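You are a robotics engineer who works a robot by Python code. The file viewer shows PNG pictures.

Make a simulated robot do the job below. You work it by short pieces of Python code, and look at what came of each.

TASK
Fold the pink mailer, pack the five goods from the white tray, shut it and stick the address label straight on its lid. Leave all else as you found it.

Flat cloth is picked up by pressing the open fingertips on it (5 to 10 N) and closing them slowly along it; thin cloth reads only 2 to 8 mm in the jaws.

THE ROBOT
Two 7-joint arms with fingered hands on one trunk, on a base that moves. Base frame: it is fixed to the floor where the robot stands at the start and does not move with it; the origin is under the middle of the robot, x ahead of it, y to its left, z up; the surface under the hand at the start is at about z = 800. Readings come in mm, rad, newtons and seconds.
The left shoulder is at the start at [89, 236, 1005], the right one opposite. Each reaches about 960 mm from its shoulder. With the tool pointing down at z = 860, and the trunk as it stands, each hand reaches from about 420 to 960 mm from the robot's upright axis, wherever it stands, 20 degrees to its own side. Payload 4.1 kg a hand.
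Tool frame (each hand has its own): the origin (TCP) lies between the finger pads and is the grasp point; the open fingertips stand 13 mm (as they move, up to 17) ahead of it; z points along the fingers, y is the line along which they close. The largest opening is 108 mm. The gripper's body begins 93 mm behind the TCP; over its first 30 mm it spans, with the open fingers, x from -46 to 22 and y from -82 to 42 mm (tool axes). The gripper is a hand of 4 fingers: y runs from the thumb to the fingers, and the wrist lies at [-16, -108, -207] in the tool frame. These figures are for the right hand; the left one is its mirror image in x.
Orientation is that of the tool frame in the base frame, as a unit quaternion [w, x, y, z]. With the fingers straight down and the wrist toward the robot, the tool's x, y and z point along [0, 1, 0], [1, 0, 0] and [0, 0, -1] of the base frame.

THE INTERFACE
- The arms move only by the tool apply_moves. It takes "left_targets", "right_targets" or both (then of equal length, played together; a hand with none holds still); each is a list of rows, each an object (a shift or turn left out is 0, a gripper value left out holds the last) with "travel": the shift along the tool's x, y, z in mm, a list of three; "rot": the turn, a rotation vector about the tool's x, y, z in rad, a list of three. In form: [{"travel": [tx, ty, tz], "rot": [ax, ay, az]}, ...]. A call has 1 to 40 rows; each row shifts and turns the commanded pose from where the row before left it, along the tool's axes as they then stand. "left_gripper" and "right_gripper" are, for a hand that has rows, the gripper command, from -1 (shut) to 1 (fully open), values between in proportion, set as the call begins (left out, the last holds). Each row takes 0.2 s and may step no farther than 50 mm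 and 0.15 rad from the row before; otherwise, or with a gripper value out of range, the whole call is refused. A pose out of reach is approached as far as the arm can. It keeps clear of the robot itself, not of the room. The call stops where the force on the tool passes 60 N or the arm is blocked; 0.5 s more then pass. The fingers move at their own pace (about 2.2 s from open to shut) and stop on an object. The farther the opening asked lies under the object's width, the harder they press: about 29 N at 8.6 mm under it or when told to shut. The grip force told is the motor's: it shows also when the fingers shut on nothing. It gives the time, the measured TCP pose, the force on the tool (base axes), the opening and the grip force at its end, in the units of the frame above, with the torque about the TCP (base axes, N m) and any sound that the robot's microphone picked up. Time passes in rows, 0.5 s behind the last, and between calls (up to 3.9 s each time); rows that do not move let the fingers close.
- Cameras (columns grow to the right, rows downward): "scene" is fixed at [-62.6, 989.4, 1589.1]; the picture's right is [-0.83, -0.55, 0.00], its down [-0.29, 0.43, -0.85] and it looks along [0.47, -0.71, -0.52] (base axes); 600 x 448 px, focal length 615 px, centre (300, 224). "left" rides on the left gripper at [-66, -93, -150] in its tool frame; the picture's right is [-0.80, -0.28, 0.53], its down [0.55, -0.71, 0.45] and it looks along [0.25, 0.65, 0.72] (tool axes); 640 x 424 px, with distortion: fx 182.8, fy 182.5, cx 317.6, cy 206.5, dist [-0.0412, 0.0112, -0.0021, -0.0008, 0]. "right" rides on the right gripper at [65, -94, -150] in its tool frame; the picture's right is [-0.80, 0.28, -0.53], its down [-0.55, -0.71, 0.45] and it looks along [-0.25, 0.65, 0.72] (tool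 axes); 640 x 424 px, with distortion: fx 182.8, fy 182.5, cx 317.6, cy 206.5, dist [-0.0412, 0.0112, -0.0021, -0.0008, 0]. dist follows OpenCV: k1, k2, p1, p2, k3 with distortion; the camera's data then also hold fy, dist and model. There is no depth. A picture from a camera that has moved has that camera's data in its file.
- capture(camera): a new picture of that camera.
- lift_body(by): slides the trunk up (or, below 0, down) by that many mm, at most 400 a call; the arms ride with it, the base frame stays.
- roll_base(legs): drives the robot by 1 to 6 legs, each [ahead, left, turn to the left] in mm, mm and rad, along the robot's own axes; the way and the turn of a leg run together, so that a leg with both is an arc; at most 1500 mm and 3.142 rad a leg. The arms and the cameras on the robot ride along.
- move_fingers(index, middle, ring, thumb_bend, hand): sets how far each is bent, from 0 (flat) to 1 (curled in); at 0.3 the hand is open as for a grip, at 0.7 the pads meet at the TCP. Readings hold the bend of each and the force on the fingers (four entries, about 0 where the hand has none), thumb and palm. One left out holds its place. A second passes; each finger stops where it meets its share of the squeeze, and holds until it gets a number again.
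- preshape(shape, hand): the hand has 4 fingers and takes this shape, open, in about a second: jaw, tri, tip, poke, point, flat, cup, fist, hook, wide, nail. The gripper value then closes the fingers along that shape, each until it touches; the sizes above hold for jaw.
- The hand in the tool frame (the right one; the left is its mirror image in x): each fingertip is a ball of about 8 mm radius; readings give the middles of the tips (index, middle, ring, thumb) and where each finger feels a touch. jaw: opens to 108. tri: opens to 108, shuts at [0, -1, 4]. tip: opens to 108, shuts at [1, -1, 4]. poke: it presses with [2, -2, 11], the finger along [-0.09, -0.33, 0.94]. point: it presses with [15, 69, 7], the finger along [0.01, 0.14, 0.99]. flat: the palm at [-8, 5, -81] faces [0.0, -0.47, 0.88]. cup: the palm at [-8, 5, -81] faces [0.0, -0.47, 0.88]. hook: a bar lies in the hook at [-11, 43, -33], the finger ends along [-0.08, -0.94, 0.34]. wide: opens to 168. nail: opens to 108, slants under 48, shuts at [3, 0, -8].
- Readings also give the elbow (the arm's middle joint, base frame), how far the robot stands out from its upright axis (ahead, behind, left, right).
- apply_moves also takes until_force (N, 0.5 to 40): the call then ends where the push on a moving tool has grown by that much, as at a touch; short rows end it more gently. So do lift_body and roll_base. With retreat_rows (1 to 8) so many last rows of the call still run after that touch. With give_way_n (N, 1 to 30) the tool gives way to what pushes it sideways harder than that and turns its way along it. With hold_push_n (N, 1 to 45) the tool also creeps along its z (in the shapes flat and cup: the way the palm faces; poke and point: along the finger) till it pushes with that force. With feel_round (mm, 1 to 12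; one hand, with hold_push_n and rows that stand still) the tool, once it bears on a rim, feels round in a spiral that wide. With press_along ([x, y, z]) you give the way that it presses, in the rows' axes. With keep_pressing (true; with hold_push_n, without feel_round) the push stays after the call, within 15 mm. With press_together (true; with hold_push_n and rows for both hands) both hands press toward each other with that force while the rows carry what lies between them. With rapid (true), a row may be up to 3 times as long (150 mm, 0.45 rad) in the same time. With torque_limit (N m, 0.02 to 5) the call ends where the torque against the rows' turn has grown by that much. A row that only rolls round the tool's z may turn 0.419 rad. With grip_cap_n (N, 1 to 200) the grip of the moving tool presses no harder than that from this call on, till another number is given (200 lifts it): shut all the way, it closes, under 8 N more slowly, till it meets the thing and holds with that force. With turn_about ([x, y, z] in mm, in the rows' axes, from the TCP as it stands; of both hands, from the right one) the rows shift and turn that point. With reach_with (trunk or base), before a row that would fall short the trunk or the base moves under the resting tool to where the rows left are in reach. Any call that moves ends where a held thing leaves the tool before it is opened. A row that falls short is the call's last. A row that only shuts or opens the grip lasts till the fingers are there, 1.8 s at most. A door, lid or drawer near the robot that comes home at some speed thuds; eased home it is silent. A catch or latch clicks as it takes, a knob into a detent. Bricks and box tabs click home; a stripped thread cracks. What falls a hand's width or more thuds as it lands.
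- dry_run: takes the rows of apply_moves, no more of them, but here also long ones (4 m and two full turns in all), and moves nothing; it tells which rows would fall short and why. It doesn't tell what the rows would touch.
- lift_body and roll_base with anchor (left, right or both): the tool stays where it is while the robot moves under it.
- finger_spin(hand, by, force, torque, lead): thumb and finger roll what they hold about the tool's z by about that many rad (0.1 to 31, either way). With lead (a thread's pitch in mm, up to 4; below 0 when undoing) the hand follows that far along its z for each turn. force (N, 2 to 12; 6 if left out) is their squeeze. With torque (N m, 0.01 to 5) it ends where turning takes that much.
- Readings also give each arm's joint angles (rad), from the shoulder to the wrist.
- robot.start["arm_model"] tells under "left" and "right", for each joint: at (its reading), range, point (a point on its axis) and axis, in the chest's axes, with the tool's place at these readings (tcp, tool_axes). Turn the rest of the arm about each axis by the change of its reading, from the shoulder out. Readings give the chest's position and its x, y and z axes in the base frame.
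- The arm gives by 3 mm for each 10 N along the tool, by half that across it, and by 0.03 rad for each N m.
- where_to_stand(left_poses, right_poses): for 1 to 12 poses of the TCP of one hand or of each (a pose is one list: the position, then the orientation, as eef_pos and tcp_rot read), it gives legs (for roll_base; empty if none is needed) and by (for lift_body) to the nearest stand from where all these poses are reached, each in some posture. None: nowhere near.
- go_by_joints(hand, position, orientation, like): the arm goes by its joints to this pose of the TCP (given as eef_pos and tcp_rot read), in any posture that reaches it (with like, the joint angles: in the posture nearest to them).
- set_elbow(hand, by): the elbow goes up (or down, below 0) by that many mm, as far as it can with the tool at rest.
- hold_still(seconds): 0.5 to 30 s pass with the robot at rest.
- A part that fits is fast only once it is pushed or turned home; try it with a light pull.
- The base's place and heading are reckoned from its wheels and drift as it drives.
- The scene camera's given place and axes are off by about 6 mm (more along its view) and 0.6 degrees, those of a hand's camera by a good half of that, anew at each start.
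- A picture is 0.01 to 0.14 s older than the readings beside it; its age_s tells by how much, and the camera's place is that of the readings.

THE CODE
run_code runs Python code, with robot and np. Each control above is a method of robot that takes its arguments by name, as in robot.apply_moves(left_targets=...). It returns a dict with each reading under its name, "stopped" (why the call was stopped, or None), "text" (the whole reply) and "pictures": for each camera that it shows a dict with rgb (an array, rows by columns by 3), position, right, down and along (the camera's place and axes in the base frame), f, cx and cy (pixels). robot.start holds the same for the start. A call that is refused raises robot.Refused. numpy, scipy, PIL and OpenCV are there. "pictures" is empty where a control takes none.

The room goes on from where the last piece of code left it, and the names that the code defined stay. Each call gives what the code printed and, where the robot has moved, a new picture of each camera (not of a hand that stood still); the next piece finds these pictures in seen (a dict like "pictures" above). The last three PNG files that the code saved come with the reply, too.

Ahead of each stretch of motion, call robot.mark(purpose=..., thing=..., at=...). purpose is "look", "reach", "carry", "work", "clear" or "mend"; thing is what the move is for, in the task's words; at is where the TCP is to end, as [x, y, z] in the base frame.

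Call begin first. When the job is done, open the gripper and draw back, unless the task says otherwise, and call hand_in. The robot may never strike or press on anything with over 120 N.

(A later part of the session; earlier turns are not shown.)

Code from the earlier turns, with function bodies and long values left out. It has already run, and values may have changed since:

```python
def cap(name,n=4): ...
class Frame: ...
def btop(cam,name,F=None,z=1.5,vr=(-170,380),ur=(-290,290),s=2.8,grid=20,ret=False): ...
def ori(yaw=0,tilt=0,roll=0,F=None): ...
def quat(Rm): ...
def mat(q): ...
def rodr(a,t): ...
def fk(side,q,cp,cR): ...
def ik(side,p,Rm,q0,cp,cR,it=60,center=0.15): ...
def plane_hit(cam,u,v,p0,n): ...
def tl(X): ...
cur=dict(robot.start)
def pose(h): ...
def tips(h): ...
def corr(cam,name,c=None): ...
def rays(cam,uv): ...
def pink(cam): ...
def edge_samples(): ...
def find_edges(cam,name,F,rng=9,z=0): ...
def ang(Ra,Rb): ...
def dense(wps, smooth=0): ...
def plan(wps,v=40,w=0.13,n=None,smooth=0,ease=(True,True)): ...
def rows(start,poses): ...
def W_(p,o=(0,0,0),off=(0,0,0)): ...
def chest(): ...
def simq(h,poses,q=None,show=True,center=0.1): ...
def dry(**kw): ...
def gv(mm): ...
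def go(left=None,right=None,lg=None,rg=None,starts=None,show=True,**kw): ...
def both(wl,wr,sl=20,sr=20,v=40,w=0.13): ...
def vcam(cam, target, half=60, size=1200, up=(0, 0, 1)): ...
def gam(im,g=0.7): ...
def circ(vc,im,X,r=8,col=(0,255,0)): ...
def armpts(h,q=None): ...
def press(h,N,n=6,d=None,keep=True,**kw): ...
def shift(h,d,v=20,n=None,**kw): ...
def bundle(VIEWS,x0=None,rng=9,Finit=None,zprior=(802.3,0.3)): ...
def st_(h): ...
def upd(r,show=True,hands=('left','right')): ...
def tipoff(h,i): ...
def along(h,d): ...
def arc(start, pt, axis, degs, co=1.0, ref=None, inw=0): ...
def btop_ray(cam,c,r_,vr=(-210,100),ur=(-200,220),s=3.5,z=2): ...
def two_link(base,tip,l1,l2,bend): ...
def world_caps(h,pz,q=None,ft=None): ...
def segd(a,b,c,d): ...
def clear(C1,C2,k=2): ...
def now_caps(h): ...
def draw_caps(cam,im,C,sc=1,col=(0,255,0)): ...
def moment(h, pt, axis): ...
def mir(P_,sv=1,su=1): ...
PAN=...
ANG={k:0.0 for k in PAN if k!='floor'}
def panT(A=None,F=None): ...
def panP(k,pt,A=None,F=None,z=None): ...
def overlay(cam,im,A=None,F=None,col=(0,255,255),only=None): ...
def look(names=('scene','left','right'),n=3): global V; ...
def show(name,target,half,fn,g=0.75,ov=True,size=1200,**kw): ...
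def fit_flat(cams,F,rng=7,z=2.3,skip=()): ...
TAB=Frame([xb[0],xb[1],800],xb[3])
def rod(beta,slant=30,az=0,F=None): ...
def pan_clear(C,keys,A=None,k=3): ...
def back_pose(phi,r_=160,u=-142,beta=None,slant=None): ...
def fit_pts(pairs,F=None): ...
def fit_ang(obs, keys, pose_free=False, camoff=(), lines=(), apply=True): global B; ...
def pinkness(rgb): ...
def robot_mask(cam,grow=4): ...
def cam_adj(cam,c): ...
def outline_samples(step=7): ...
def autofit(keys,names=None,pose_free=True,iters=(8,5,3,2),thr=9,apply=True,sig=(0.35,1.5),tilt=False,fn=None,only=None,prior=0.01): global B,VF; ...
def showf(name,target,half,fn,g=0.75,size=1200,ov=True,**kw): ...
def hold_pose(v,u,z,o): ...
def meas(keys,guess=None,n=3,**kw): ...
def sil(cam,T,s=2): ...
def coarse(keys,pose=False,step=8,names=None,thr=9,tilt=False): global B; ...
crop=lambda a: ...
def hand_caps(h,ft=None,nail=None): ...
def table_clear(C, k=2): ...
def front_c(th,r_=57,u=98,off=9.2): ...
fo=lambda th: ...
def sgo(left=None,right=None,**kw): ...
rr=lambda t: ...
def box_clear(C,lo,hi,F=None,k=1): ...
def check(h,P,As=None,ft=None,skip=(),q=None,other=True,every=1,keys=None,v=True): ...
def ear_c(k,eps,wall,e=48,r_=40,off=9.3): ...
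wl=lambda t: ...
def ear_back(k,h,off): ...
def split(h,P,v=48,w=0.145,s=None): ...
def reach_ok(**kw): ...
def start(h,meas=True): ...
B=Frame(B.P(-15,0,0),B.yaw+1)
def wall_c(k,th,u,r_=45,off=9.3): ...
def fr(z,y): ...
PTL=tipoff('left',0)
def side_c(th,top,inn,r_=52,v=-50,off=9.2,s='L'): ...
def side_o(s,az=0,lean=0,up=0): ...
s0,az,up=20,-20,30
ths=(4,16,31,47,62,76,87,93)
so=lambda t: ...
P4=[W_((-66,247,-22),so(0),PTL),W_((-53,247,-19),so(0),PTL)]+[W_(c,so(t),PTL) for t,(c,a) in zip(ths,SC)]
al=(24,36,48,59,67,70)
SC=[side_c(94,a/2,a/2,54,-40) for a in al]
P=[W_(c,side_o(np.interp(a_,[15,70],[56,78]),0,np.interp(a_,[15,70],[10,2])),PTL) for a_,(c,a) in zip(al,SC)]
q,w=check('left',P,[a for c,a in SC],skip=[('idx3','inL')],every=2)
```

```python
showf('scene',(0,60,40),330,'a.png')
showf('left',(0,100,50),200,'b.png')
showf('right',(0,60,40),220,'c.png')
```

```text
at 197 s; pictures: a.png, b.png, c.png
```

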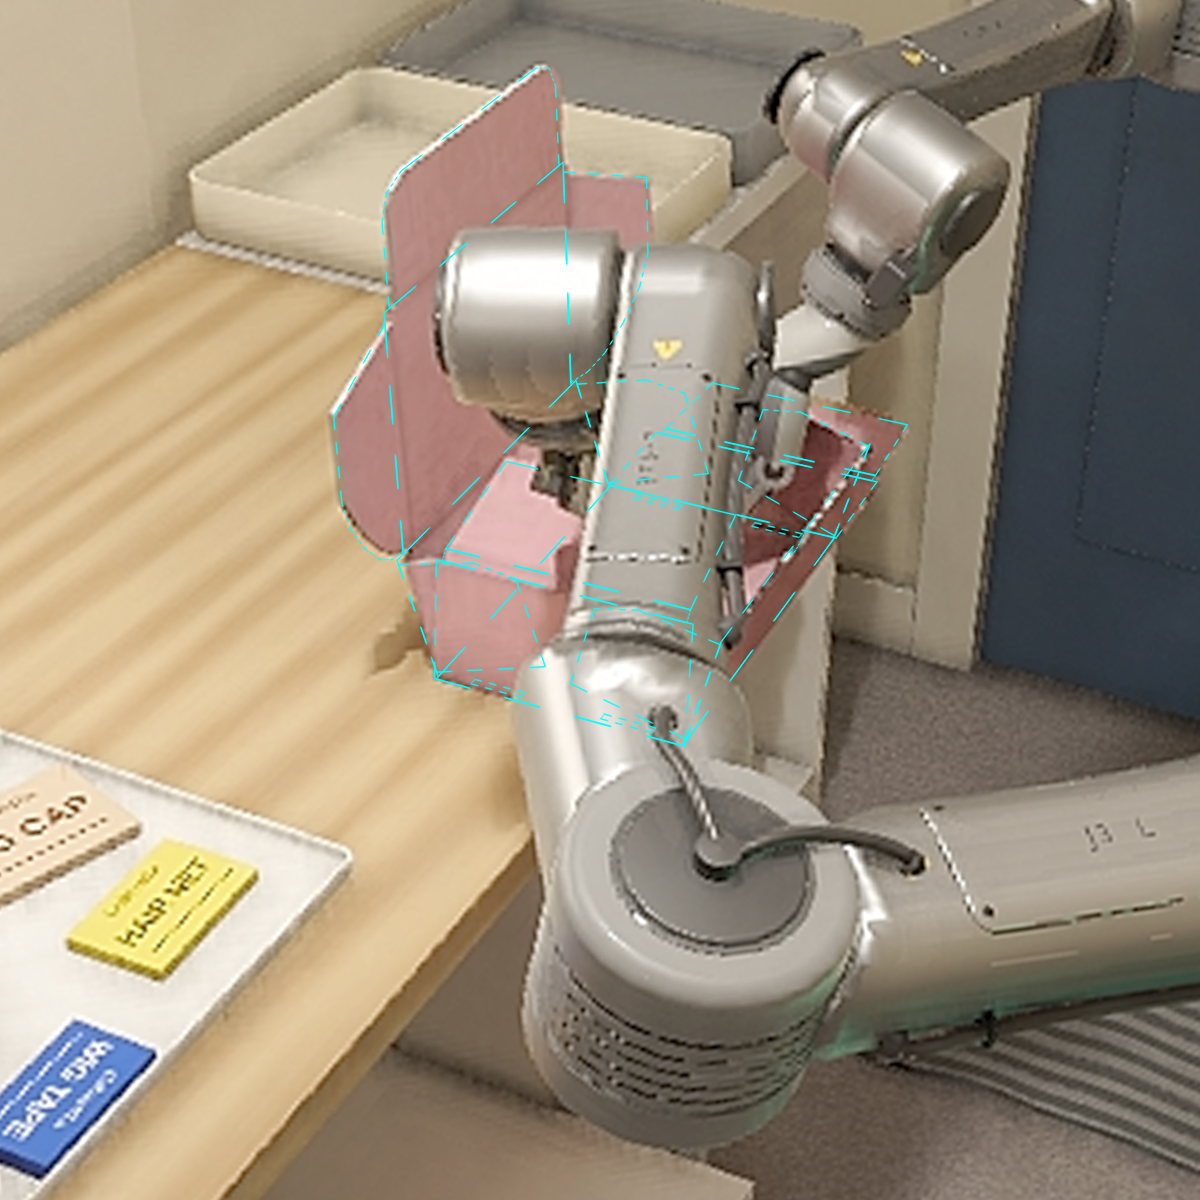

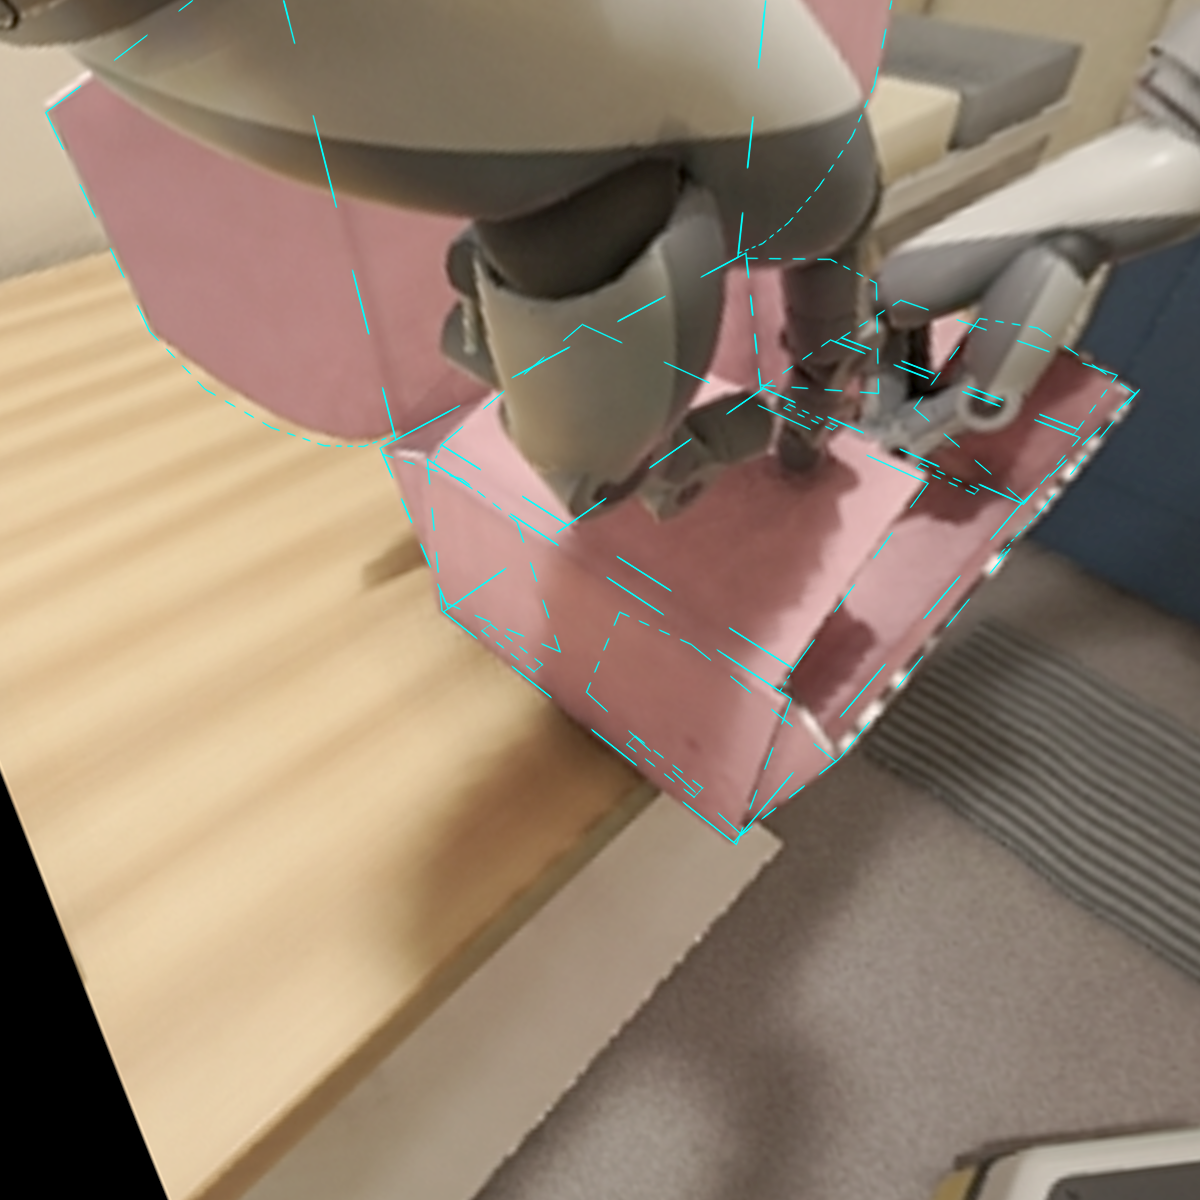

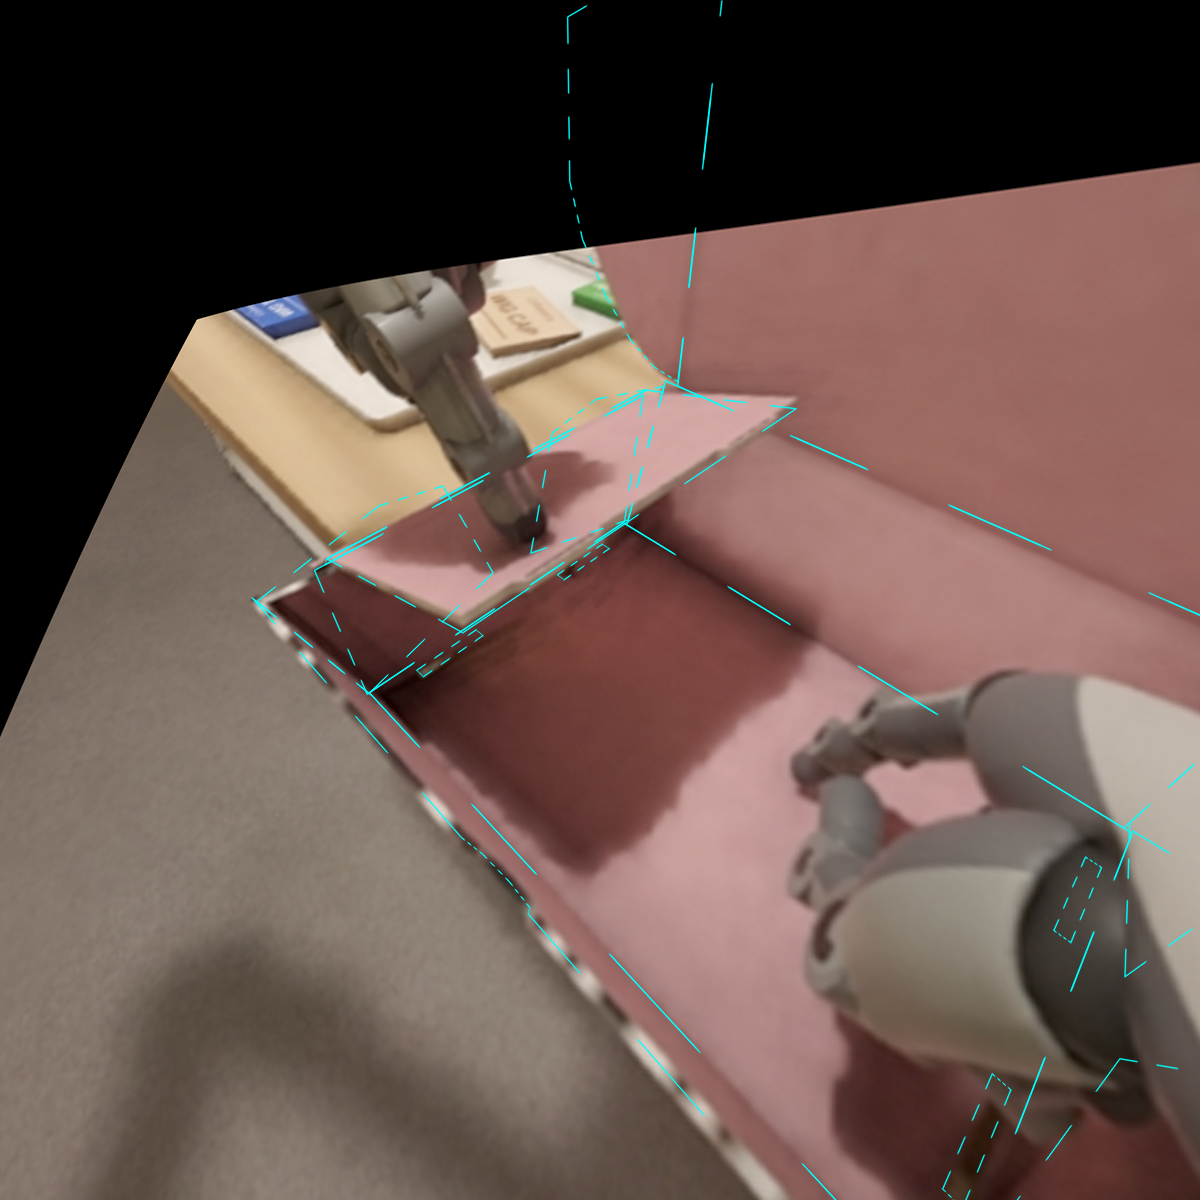

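```python
def ftj(h,w):
    a=w/108; o=np.array([[9,61,4],[-10,62,4],[-28,62,0],[-7,-61,2.]]); s=np.array([[9,8,4],[-10,8,4],[-28,8,0],[1,-9,3.]])
    f=s+(o-s)*a; f[:,2]+=4.5*4*a*(1-a)
    if h=='left': f[:,0]*=-1
    return f
def jawpose(h,th,tp,v=-22,sl=85,sg=1):
    # th,tp: (u,z) of thumb tip and middle finger tip, box frame; sg=+1: left side of the box
    th=np.array([0,sg*th[0],th[1]],float); tp=np.array([0,sg*tp[0],tp[1]],float); D=np.linalg.norm(tp-th); w=np.clip((D-17)/106*108,0,108)
    y=(tp-th)/D; z0=np.cross([1,0,0],y); z0=z0 if z0[2]<0 else -z0
    z=z0*np.sin(np.radians(sl))+np.array([1,0,0])*np.cos(np.radians(sl)); Rm=fr(z,y); f=ftj(h,w); mid=(f[1]+f[3])/2; mid[0]=0
    c=(th+tp)/2; c[0]=v
    return (B.P(c)-Rm@mid,Rm),w
print(np.round(B.inv(pose('left')[0]),1), np.round(B.inv(tips('left')),1))
K=[((125,45),(63.7,89)),((125,45),(62,75)),((125,45),(64,62.3)),((125,43),(70,50)),((125,41),(78,41)),((125,38),(89,35)),((125,36),(100.3,33))]
AL=[90,105,120,135,150,165,180]
PP=[jawpose('left',*k) for k in K]; print([round(p[1]) for p in PP])
As=[dict(outL=91,topL=a/2,inL=a/2,front=min(88,75+max(0,a-90)*0.4),back=min(88,73+max(0,a-90)*0.4),eFL=91,eBL=91) for a in AL]
check('left',[p[0] for p in PP],As,ft=np.array([ftj('left',p[1]) for p in PP]),skip=[])
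print(reach_ok(left=[p[0] for p in PP]))
```

```text
[-24.3 123.9 105.2] [[-39.9  54.  105.1]
 [-26.9 133.9 167.4]
 [-12.2 138.1 177.7]
 [-41.2  91.3 132.3]]
[60, 54, 47, 39, 31, 19, 8]
0 e0 m0.54 [ 2.   2.2 -0.8 -0.8] [(0, 'idx3', 'inL'), (0, 'th3', 'outL'), (1, 'mid3', 'inL')] [(37, 'th3', 'table')] [(96, 'mid3', 'idx1')]
1 e0 m0.51 [ 2.   2.  -0.9 -0.6] [(-1, 'idx3', 'inL'), (0, 'mid3', 'inL'), (0, 'th3', 'outL')] [(37, 'th3', 'table')] [(91, 'mid3', 'idx1')]
2 e0 m0.49 [ 2.   1.9 -0.9 -0.5] [(-1, 'idx3', 'inL'), (0, 'mid3', 'inL'), (0, 'th3', 'outL')] [(37, 'th3', 'table')] [(87, 'ring2', 'idx1')]
3 e0 m0.49 [ 2.   1.8 -1.  -0.4] [(-2, 'idx3', 'inL'), (0, 'mid3', 'inL'), (0, 'th3', 'outL')] [(35, 'th3', 'table')] [(85, 'ring2', 'idx1')]
4 e0 m0.49 [ 2.   1.8 -1.1 -0.4] [(-1, 'idx3', 'inL'), (0, 'mid3', 'inL'), (0, 'th2', 'outL')] [(32, 'idx3', 'table')] [(85, 'ring2', 'idx2')]
5 e0 m0.49 [ 2.   1.7 -1.2 -0.3] [(-1, 'idx3', 'inL'), (-1, 'mid3', 'inL'), (-1, 'th2', 'outL')] [(26, 'idx3', 'table')] [(89, 'ring1', 'idx1')]
6 e0 m0.49 [ 2.   1.7 -1.2 -0.3] [(-1, 'idx3', 'inL'), (-1, 'mid3', 'inL'), (-1, 'th2', 'outL')] [(24, 'idx3', 'table')] [(94, 'ring1', 'idx1')]
True
at 197 s; pictures: scene
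```

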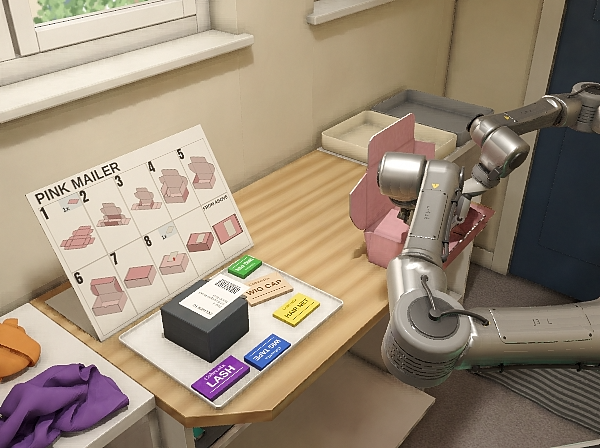

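```python
robot.mark(purpose='work',thing='pink mailer: left inner wall',at=[float(a) for a in PP[-1][0][0]])
upd(robot.preshape(shape='jaw',hand='left'),hands=['left'])
print(np.round(B.inv(tips('left')),1), cur['left_finger forces'], cur['left_fingertips'])
mid=jawpose('left',(152,66),(64,96),v=-23,sl=82)
P=plan([pose('left'),mid[0],PP[0][0]],v=18,w=0.11,smooth=0.3 if False else 0,ease=(False,True))
print(len(P),mid[1])
r=sgo(left=P,lg=PP[0][1])
print(r['text'])
look()
show('left',(0,100,50),160,'a.png',ov=False)
show('right',(0,90,50),150,'b.png',ov=False)
```

```text
t 198.3 stopped: None | 
  left box [-24.5 124.2 105.2] F [-0.9  0.8  2.5] w 99.3 g 0.1 ff [2.1, 0.1, 0.0, 0.0, 0.0, 0.1]
  tips [[-33.8, 62.2, 103.0], [-16.3, 181.2, 101.5]] touch [[-14.0, 68.9, 8.3], None, None, None] [[-37.4, 55.0, 96.9]] mean [0. 0. 0.]
[[-33.8  62.2 103. ]
 [-13.7  71.8 105.2]
 [  3.1  68.6 111.5]
 [-16.3 181.2 101.5]] [2.1, 0.1, 0.0, 0.0, 0.0, 0.1] [[-9.3, 61.9, 2.8], [10.8, 52.2, 4.5], [28.6, 55.4, 2.0], [7.0, -57.2, 2.9]]
7 77.40656938190955
t 200.3 stopped: None | 
  left box [-20.8 101.6  73.1] F [-0.3  3.9  6.3] w 61.1 g 0.2 ff [2.2, 3.6, 0.0, 0.0, 0.1, 0.1]
  tips [[-28.0, 67.4, 90.8], [-16.9, 132.3, 48.8]] touch [[-12.3, 39.2, 12.2], [5.0, 36.1, 12.6], None, None] [[-31.6, 61.9, 85.3], [-14.4, 65.2, 84.4]] mean [0. 0. 0.]
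   left rows 7 meas-aim [ 1.9  2.7 -0.1] deg 0.48
time: 200.3
left_eef_pos: [329.6, -39.7, 873.1]
left_tcp_rot: [0.308, 0.951, -0.013, 0.033]
left_contact_force: [-0.1, 3.9, 6.3]
left_torque: [-0.27, 0.01, 0.02]
left_gripper_width: 61.1
left_gripper_force: 0.2
left_shape: jaw
left_bend: [0.47, 0.48, 0.48, 0.48]
left_finger forces: [2.2, 3.6, 0.0, 0.0, 0.1, 0.1]
left_fingertips: [[-8.0, 38.0, 4.9], [10.1, 37.5, 3.9], [28.2, 37.7, -0.5], [3.9, -39.1, 2.1]]
left_touch: [[-12.3, 39.2, 12.2], [5.0, 36.1, 12.6], -, -]
left_joint angles: [0.922, 1.026, -0.651, 1.983, 2.159, -0.798, -0.785]
left_elbow: [100.4, 408.8, 923.1]
right_eef_pos: [289.1, -191.3, 818.0]
right_tcp_rot: [-0.177, 0.672, 0.718, 0.035]
right_contact_force: [2.5, -1.5, 17.5]
right_still pressing with: 18
right_torque: [0.31, -1.31, -0.08]
right_gripper_width: 103.7
right_gripper_force: 0.1
right_shape: point
right_bend: [0.28, 0.99, 1.0, 0.99]
right_finger forces: [17.2, 0.0, 0.0, 0.1, 0.0, 0.1]
right_fingertips: [[15.2, 67.5, 0.2], [-11.3, -7.4, -61.4], [-26.8, -9.9, -67.9], [10.8, 35.6, -30.1]]
right_touch: [[11.0, 73.8, 4.6], -, -, -]
right_joint angles: [1.382, 1.094, -1.197, 1.983, -1.789, 1.115, -1.876]
right_elbow: [121.5, -592.1, 1045.4]
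left joints allow a turn about the tool's z of: [2.793, -0.349]
trunk travel left (down, up): [-501.0, 439.0]
robot x, y, heading: [-247.8, -99.7, -0.019]
stands out: [635.0, 289.0, 595.0, 556.0]
chest position: [-246.9, -98.4, 996.5]
chest axes: [[0.9999, -0.017, -0.0021], [0.017, 0.9999, -0.0008], [0.0021, 0.0007, 1.0]]
at 200 s; pictures: scene, right, left, a.png, b.png
```

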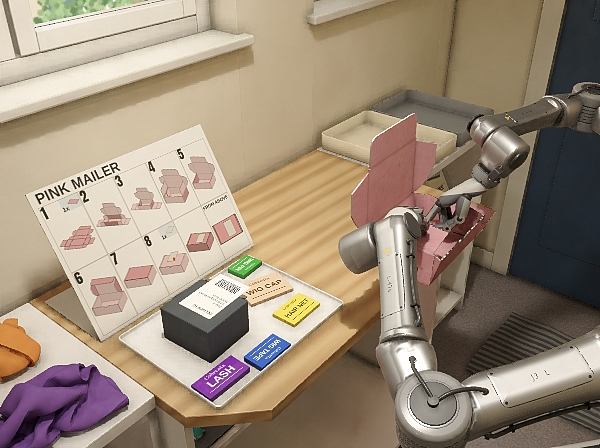

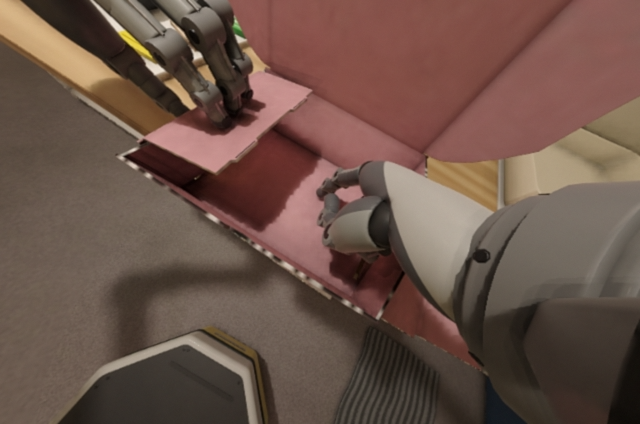

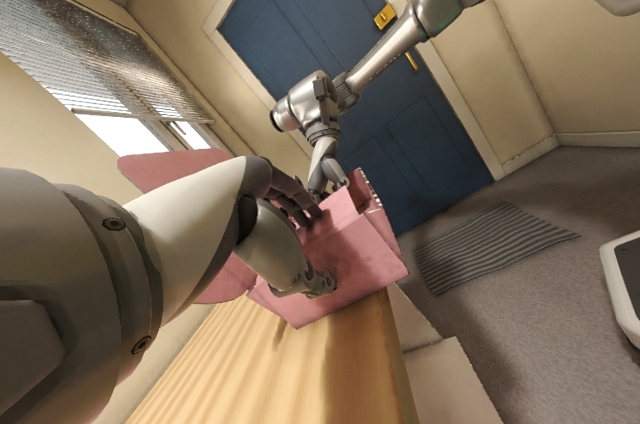

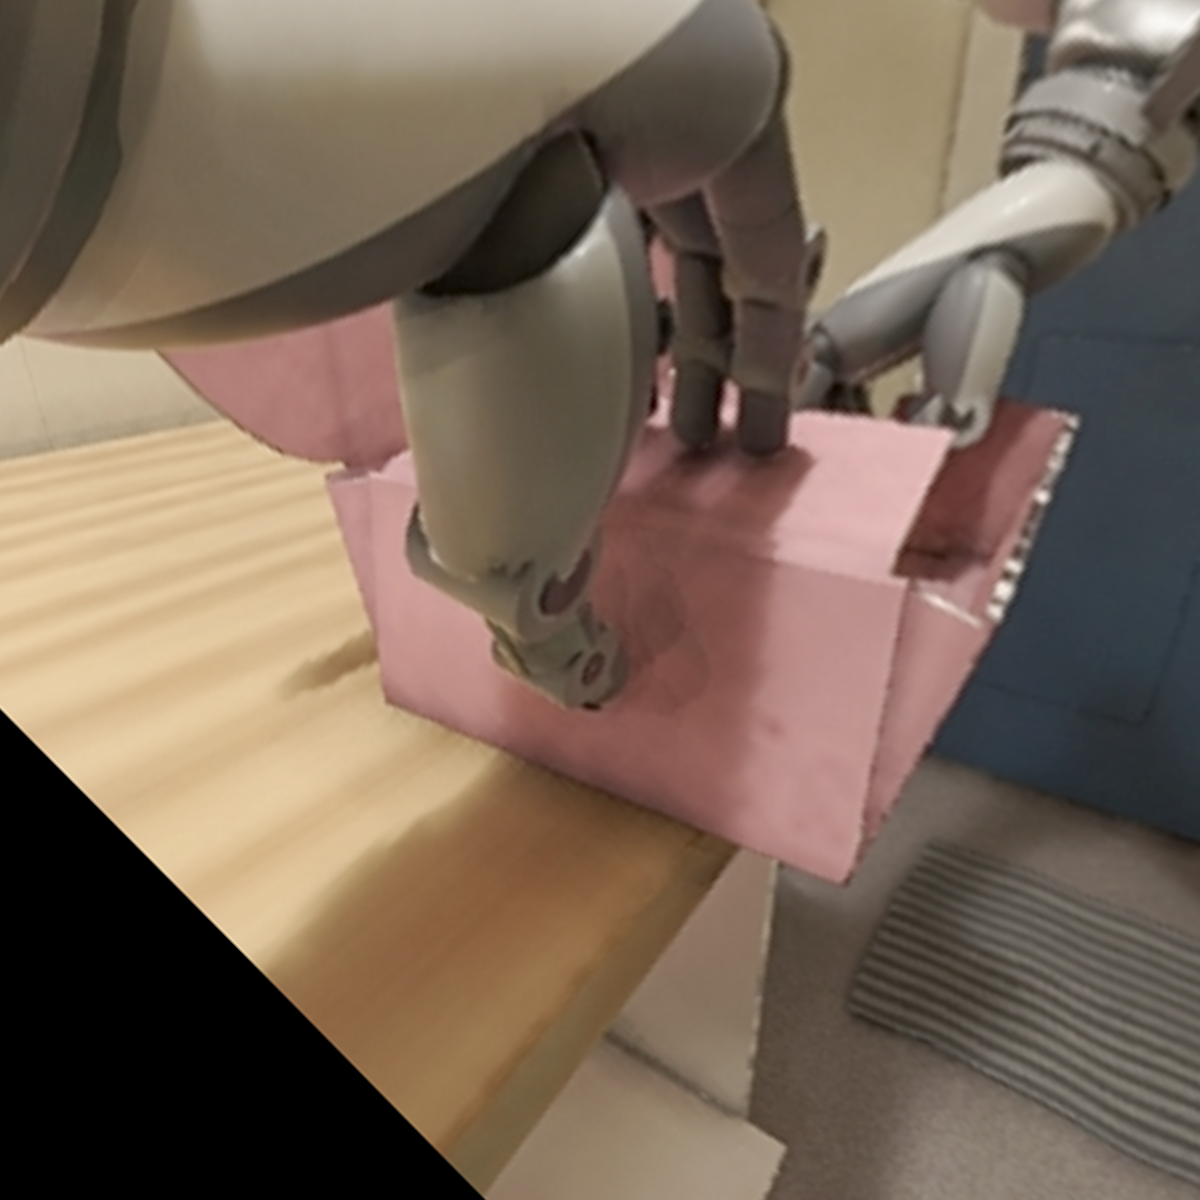

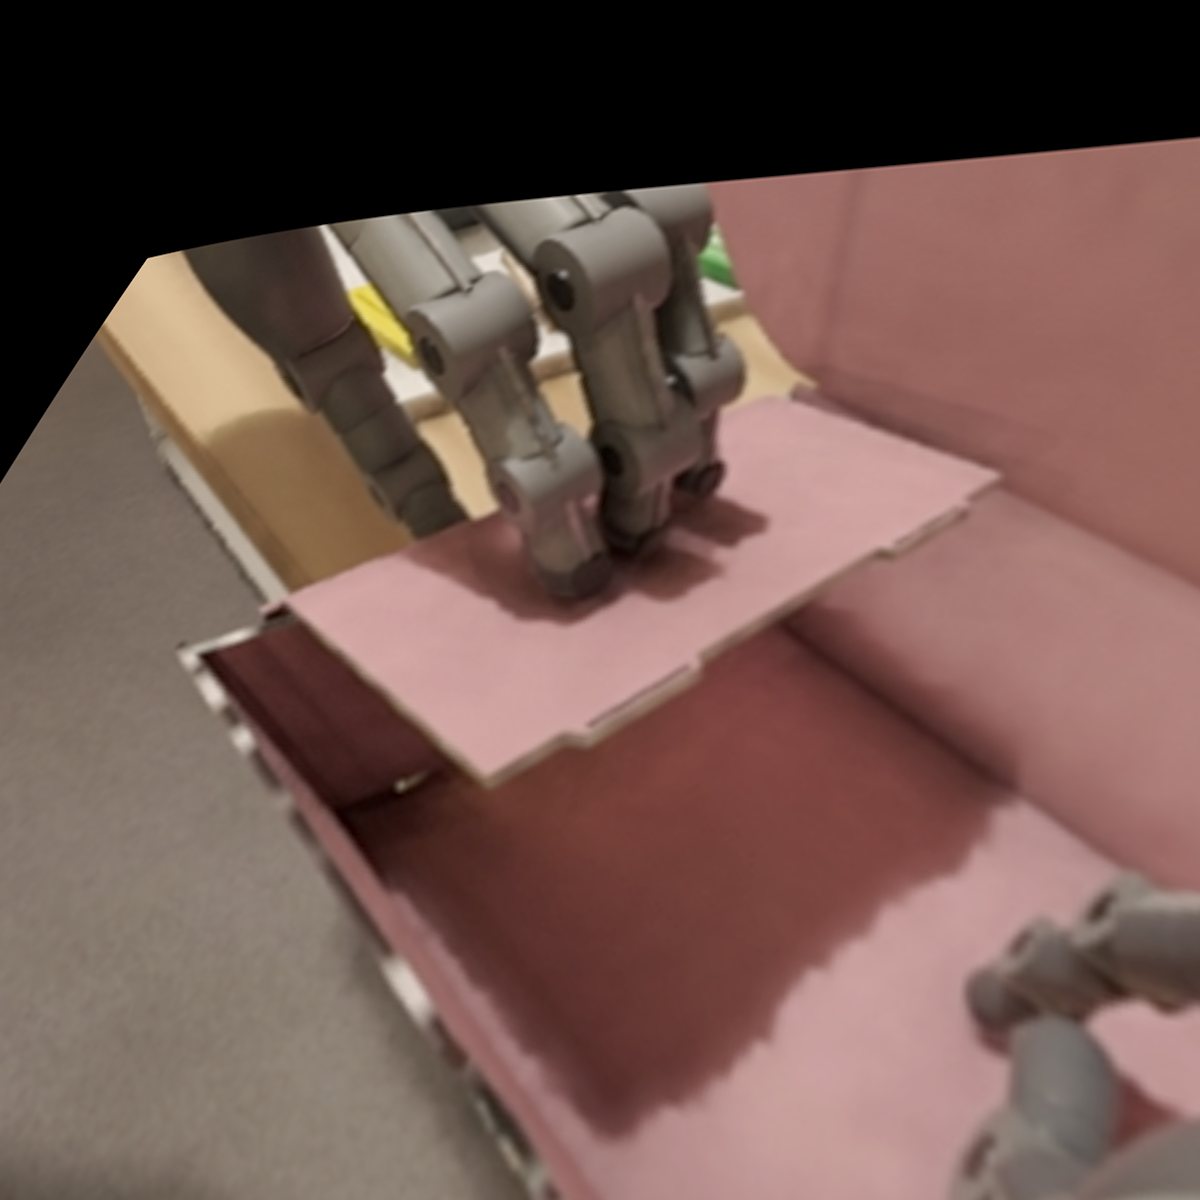

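```python
ANG.update(outL=96,topL=40,inL=40)
va=show('left',(0,100,50),160,'a.png',ov=True)
vb=show('right',(0,90,50),150,'b.png',ov=True)
vc=show('scene',(0,90,50),150,'c.png',ov=True)
```

```text
at 200 s; pictures: a.png, b.png, c.png
```

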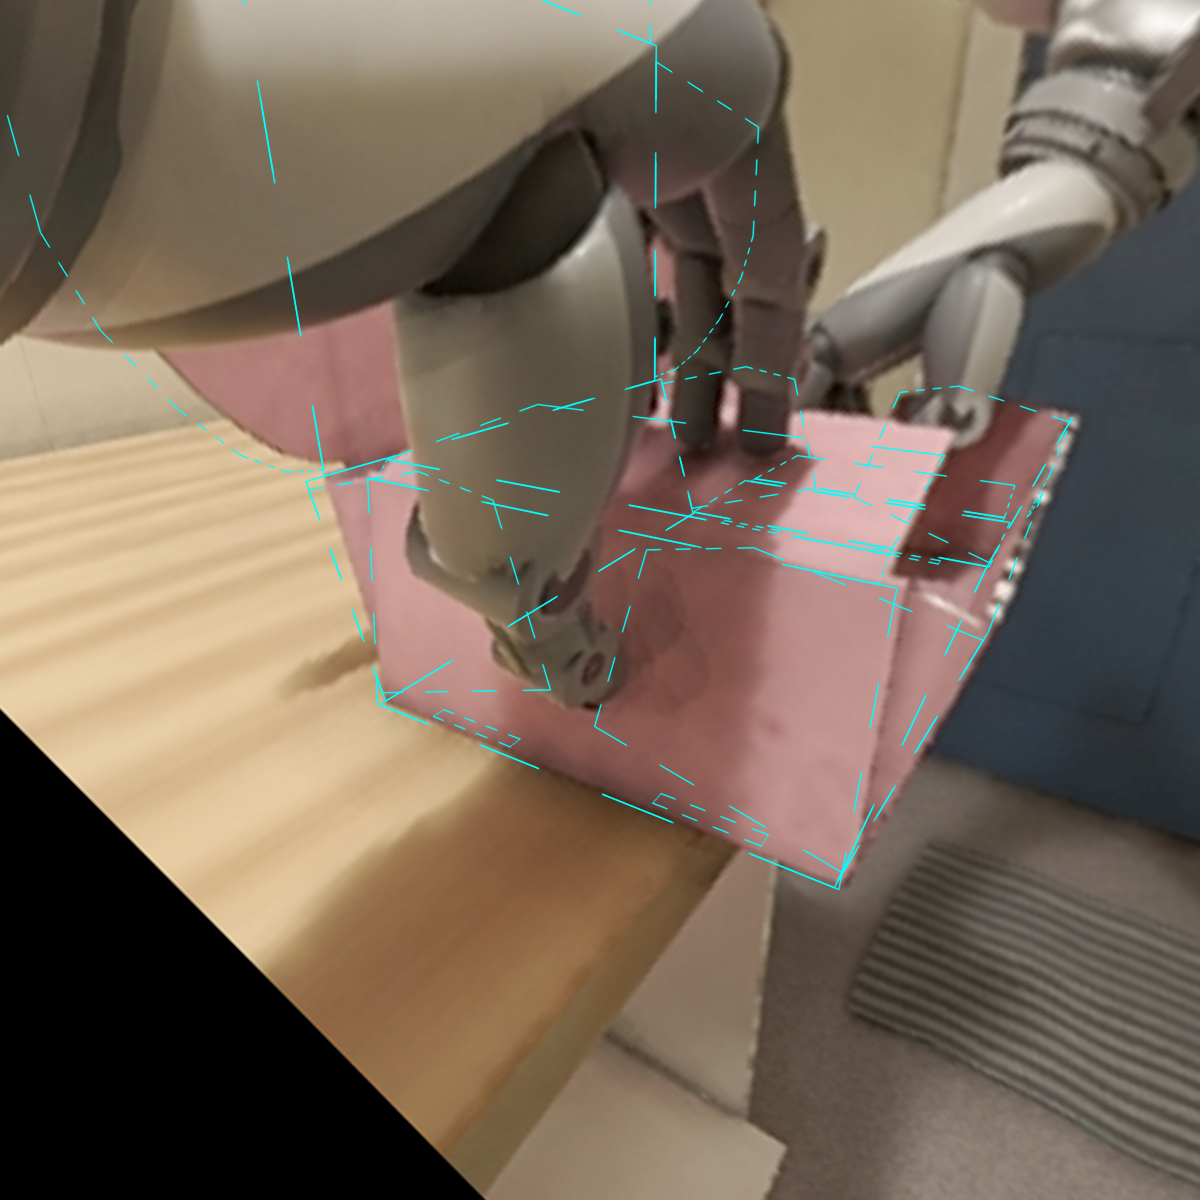

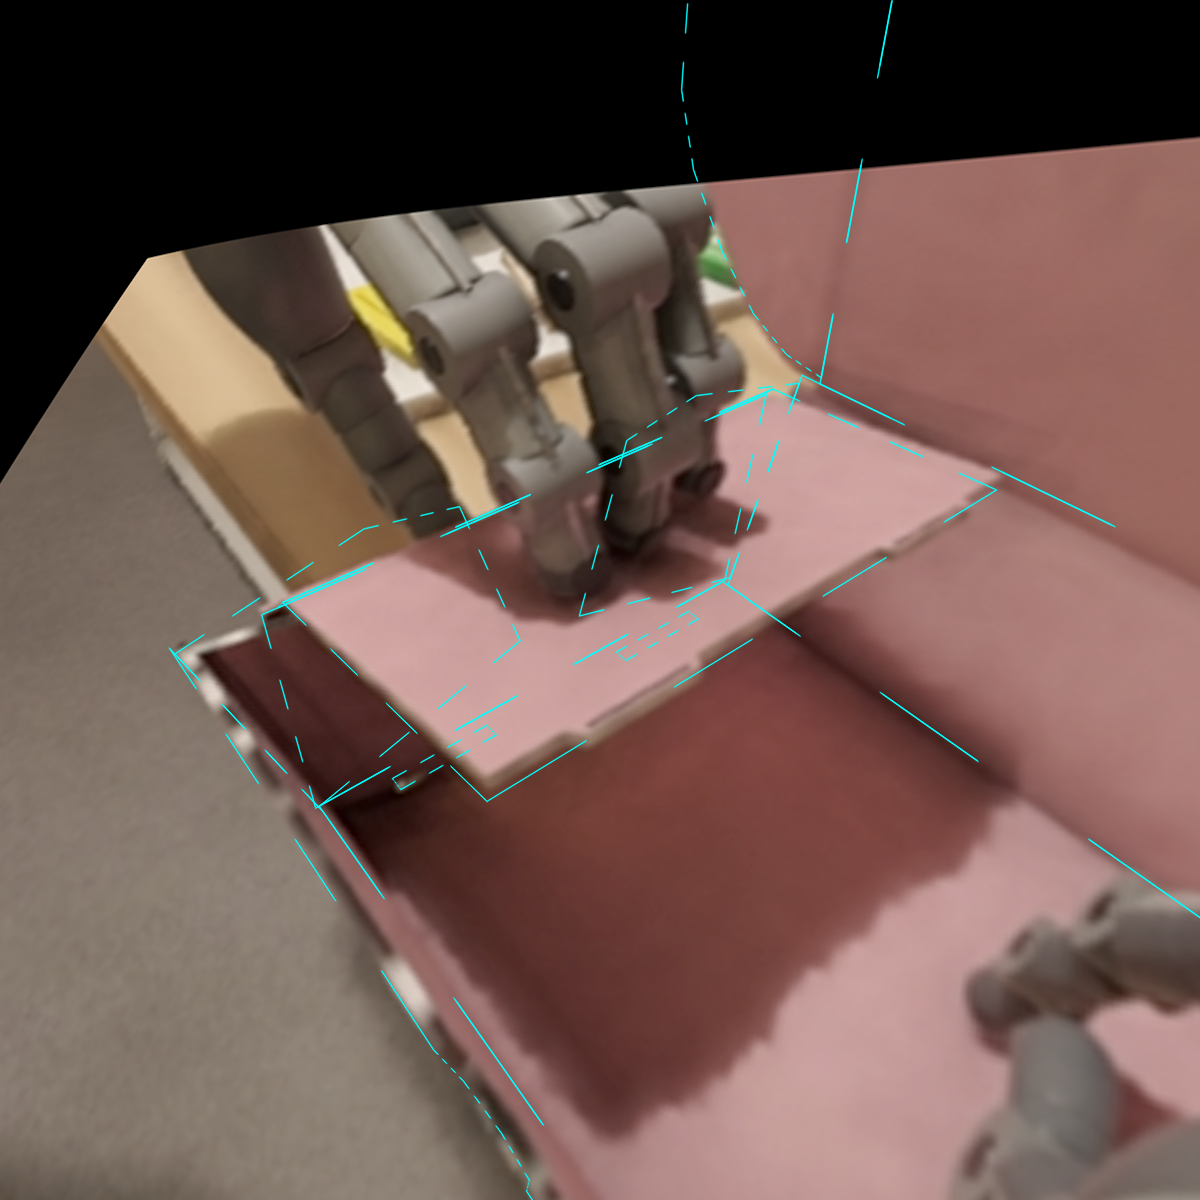

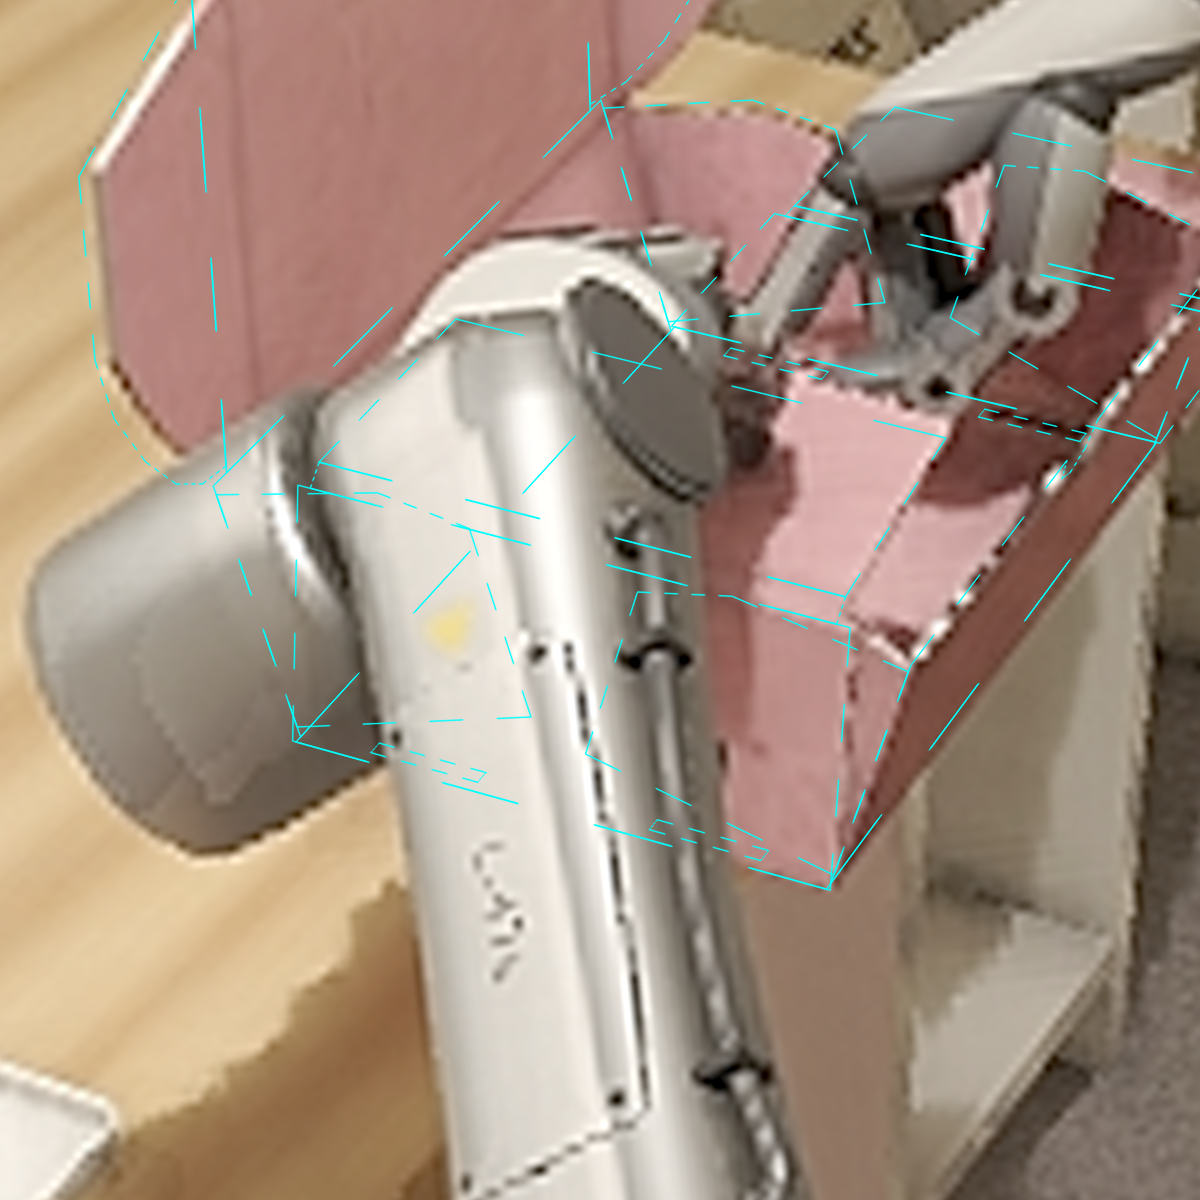

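```python
look(n=8)
vb=show('right',(-55,100,45),70,'b.png',g=0.4,ov=False)
va=show('left',(-70,110,60),50,'a.png',g=0.75,ov=False)
va2=show('left',(70,110,65),45,'c.png',g=0.75,ov=False)
```

```text
at 200 s; pictures: b.png, a.png, c.png
```

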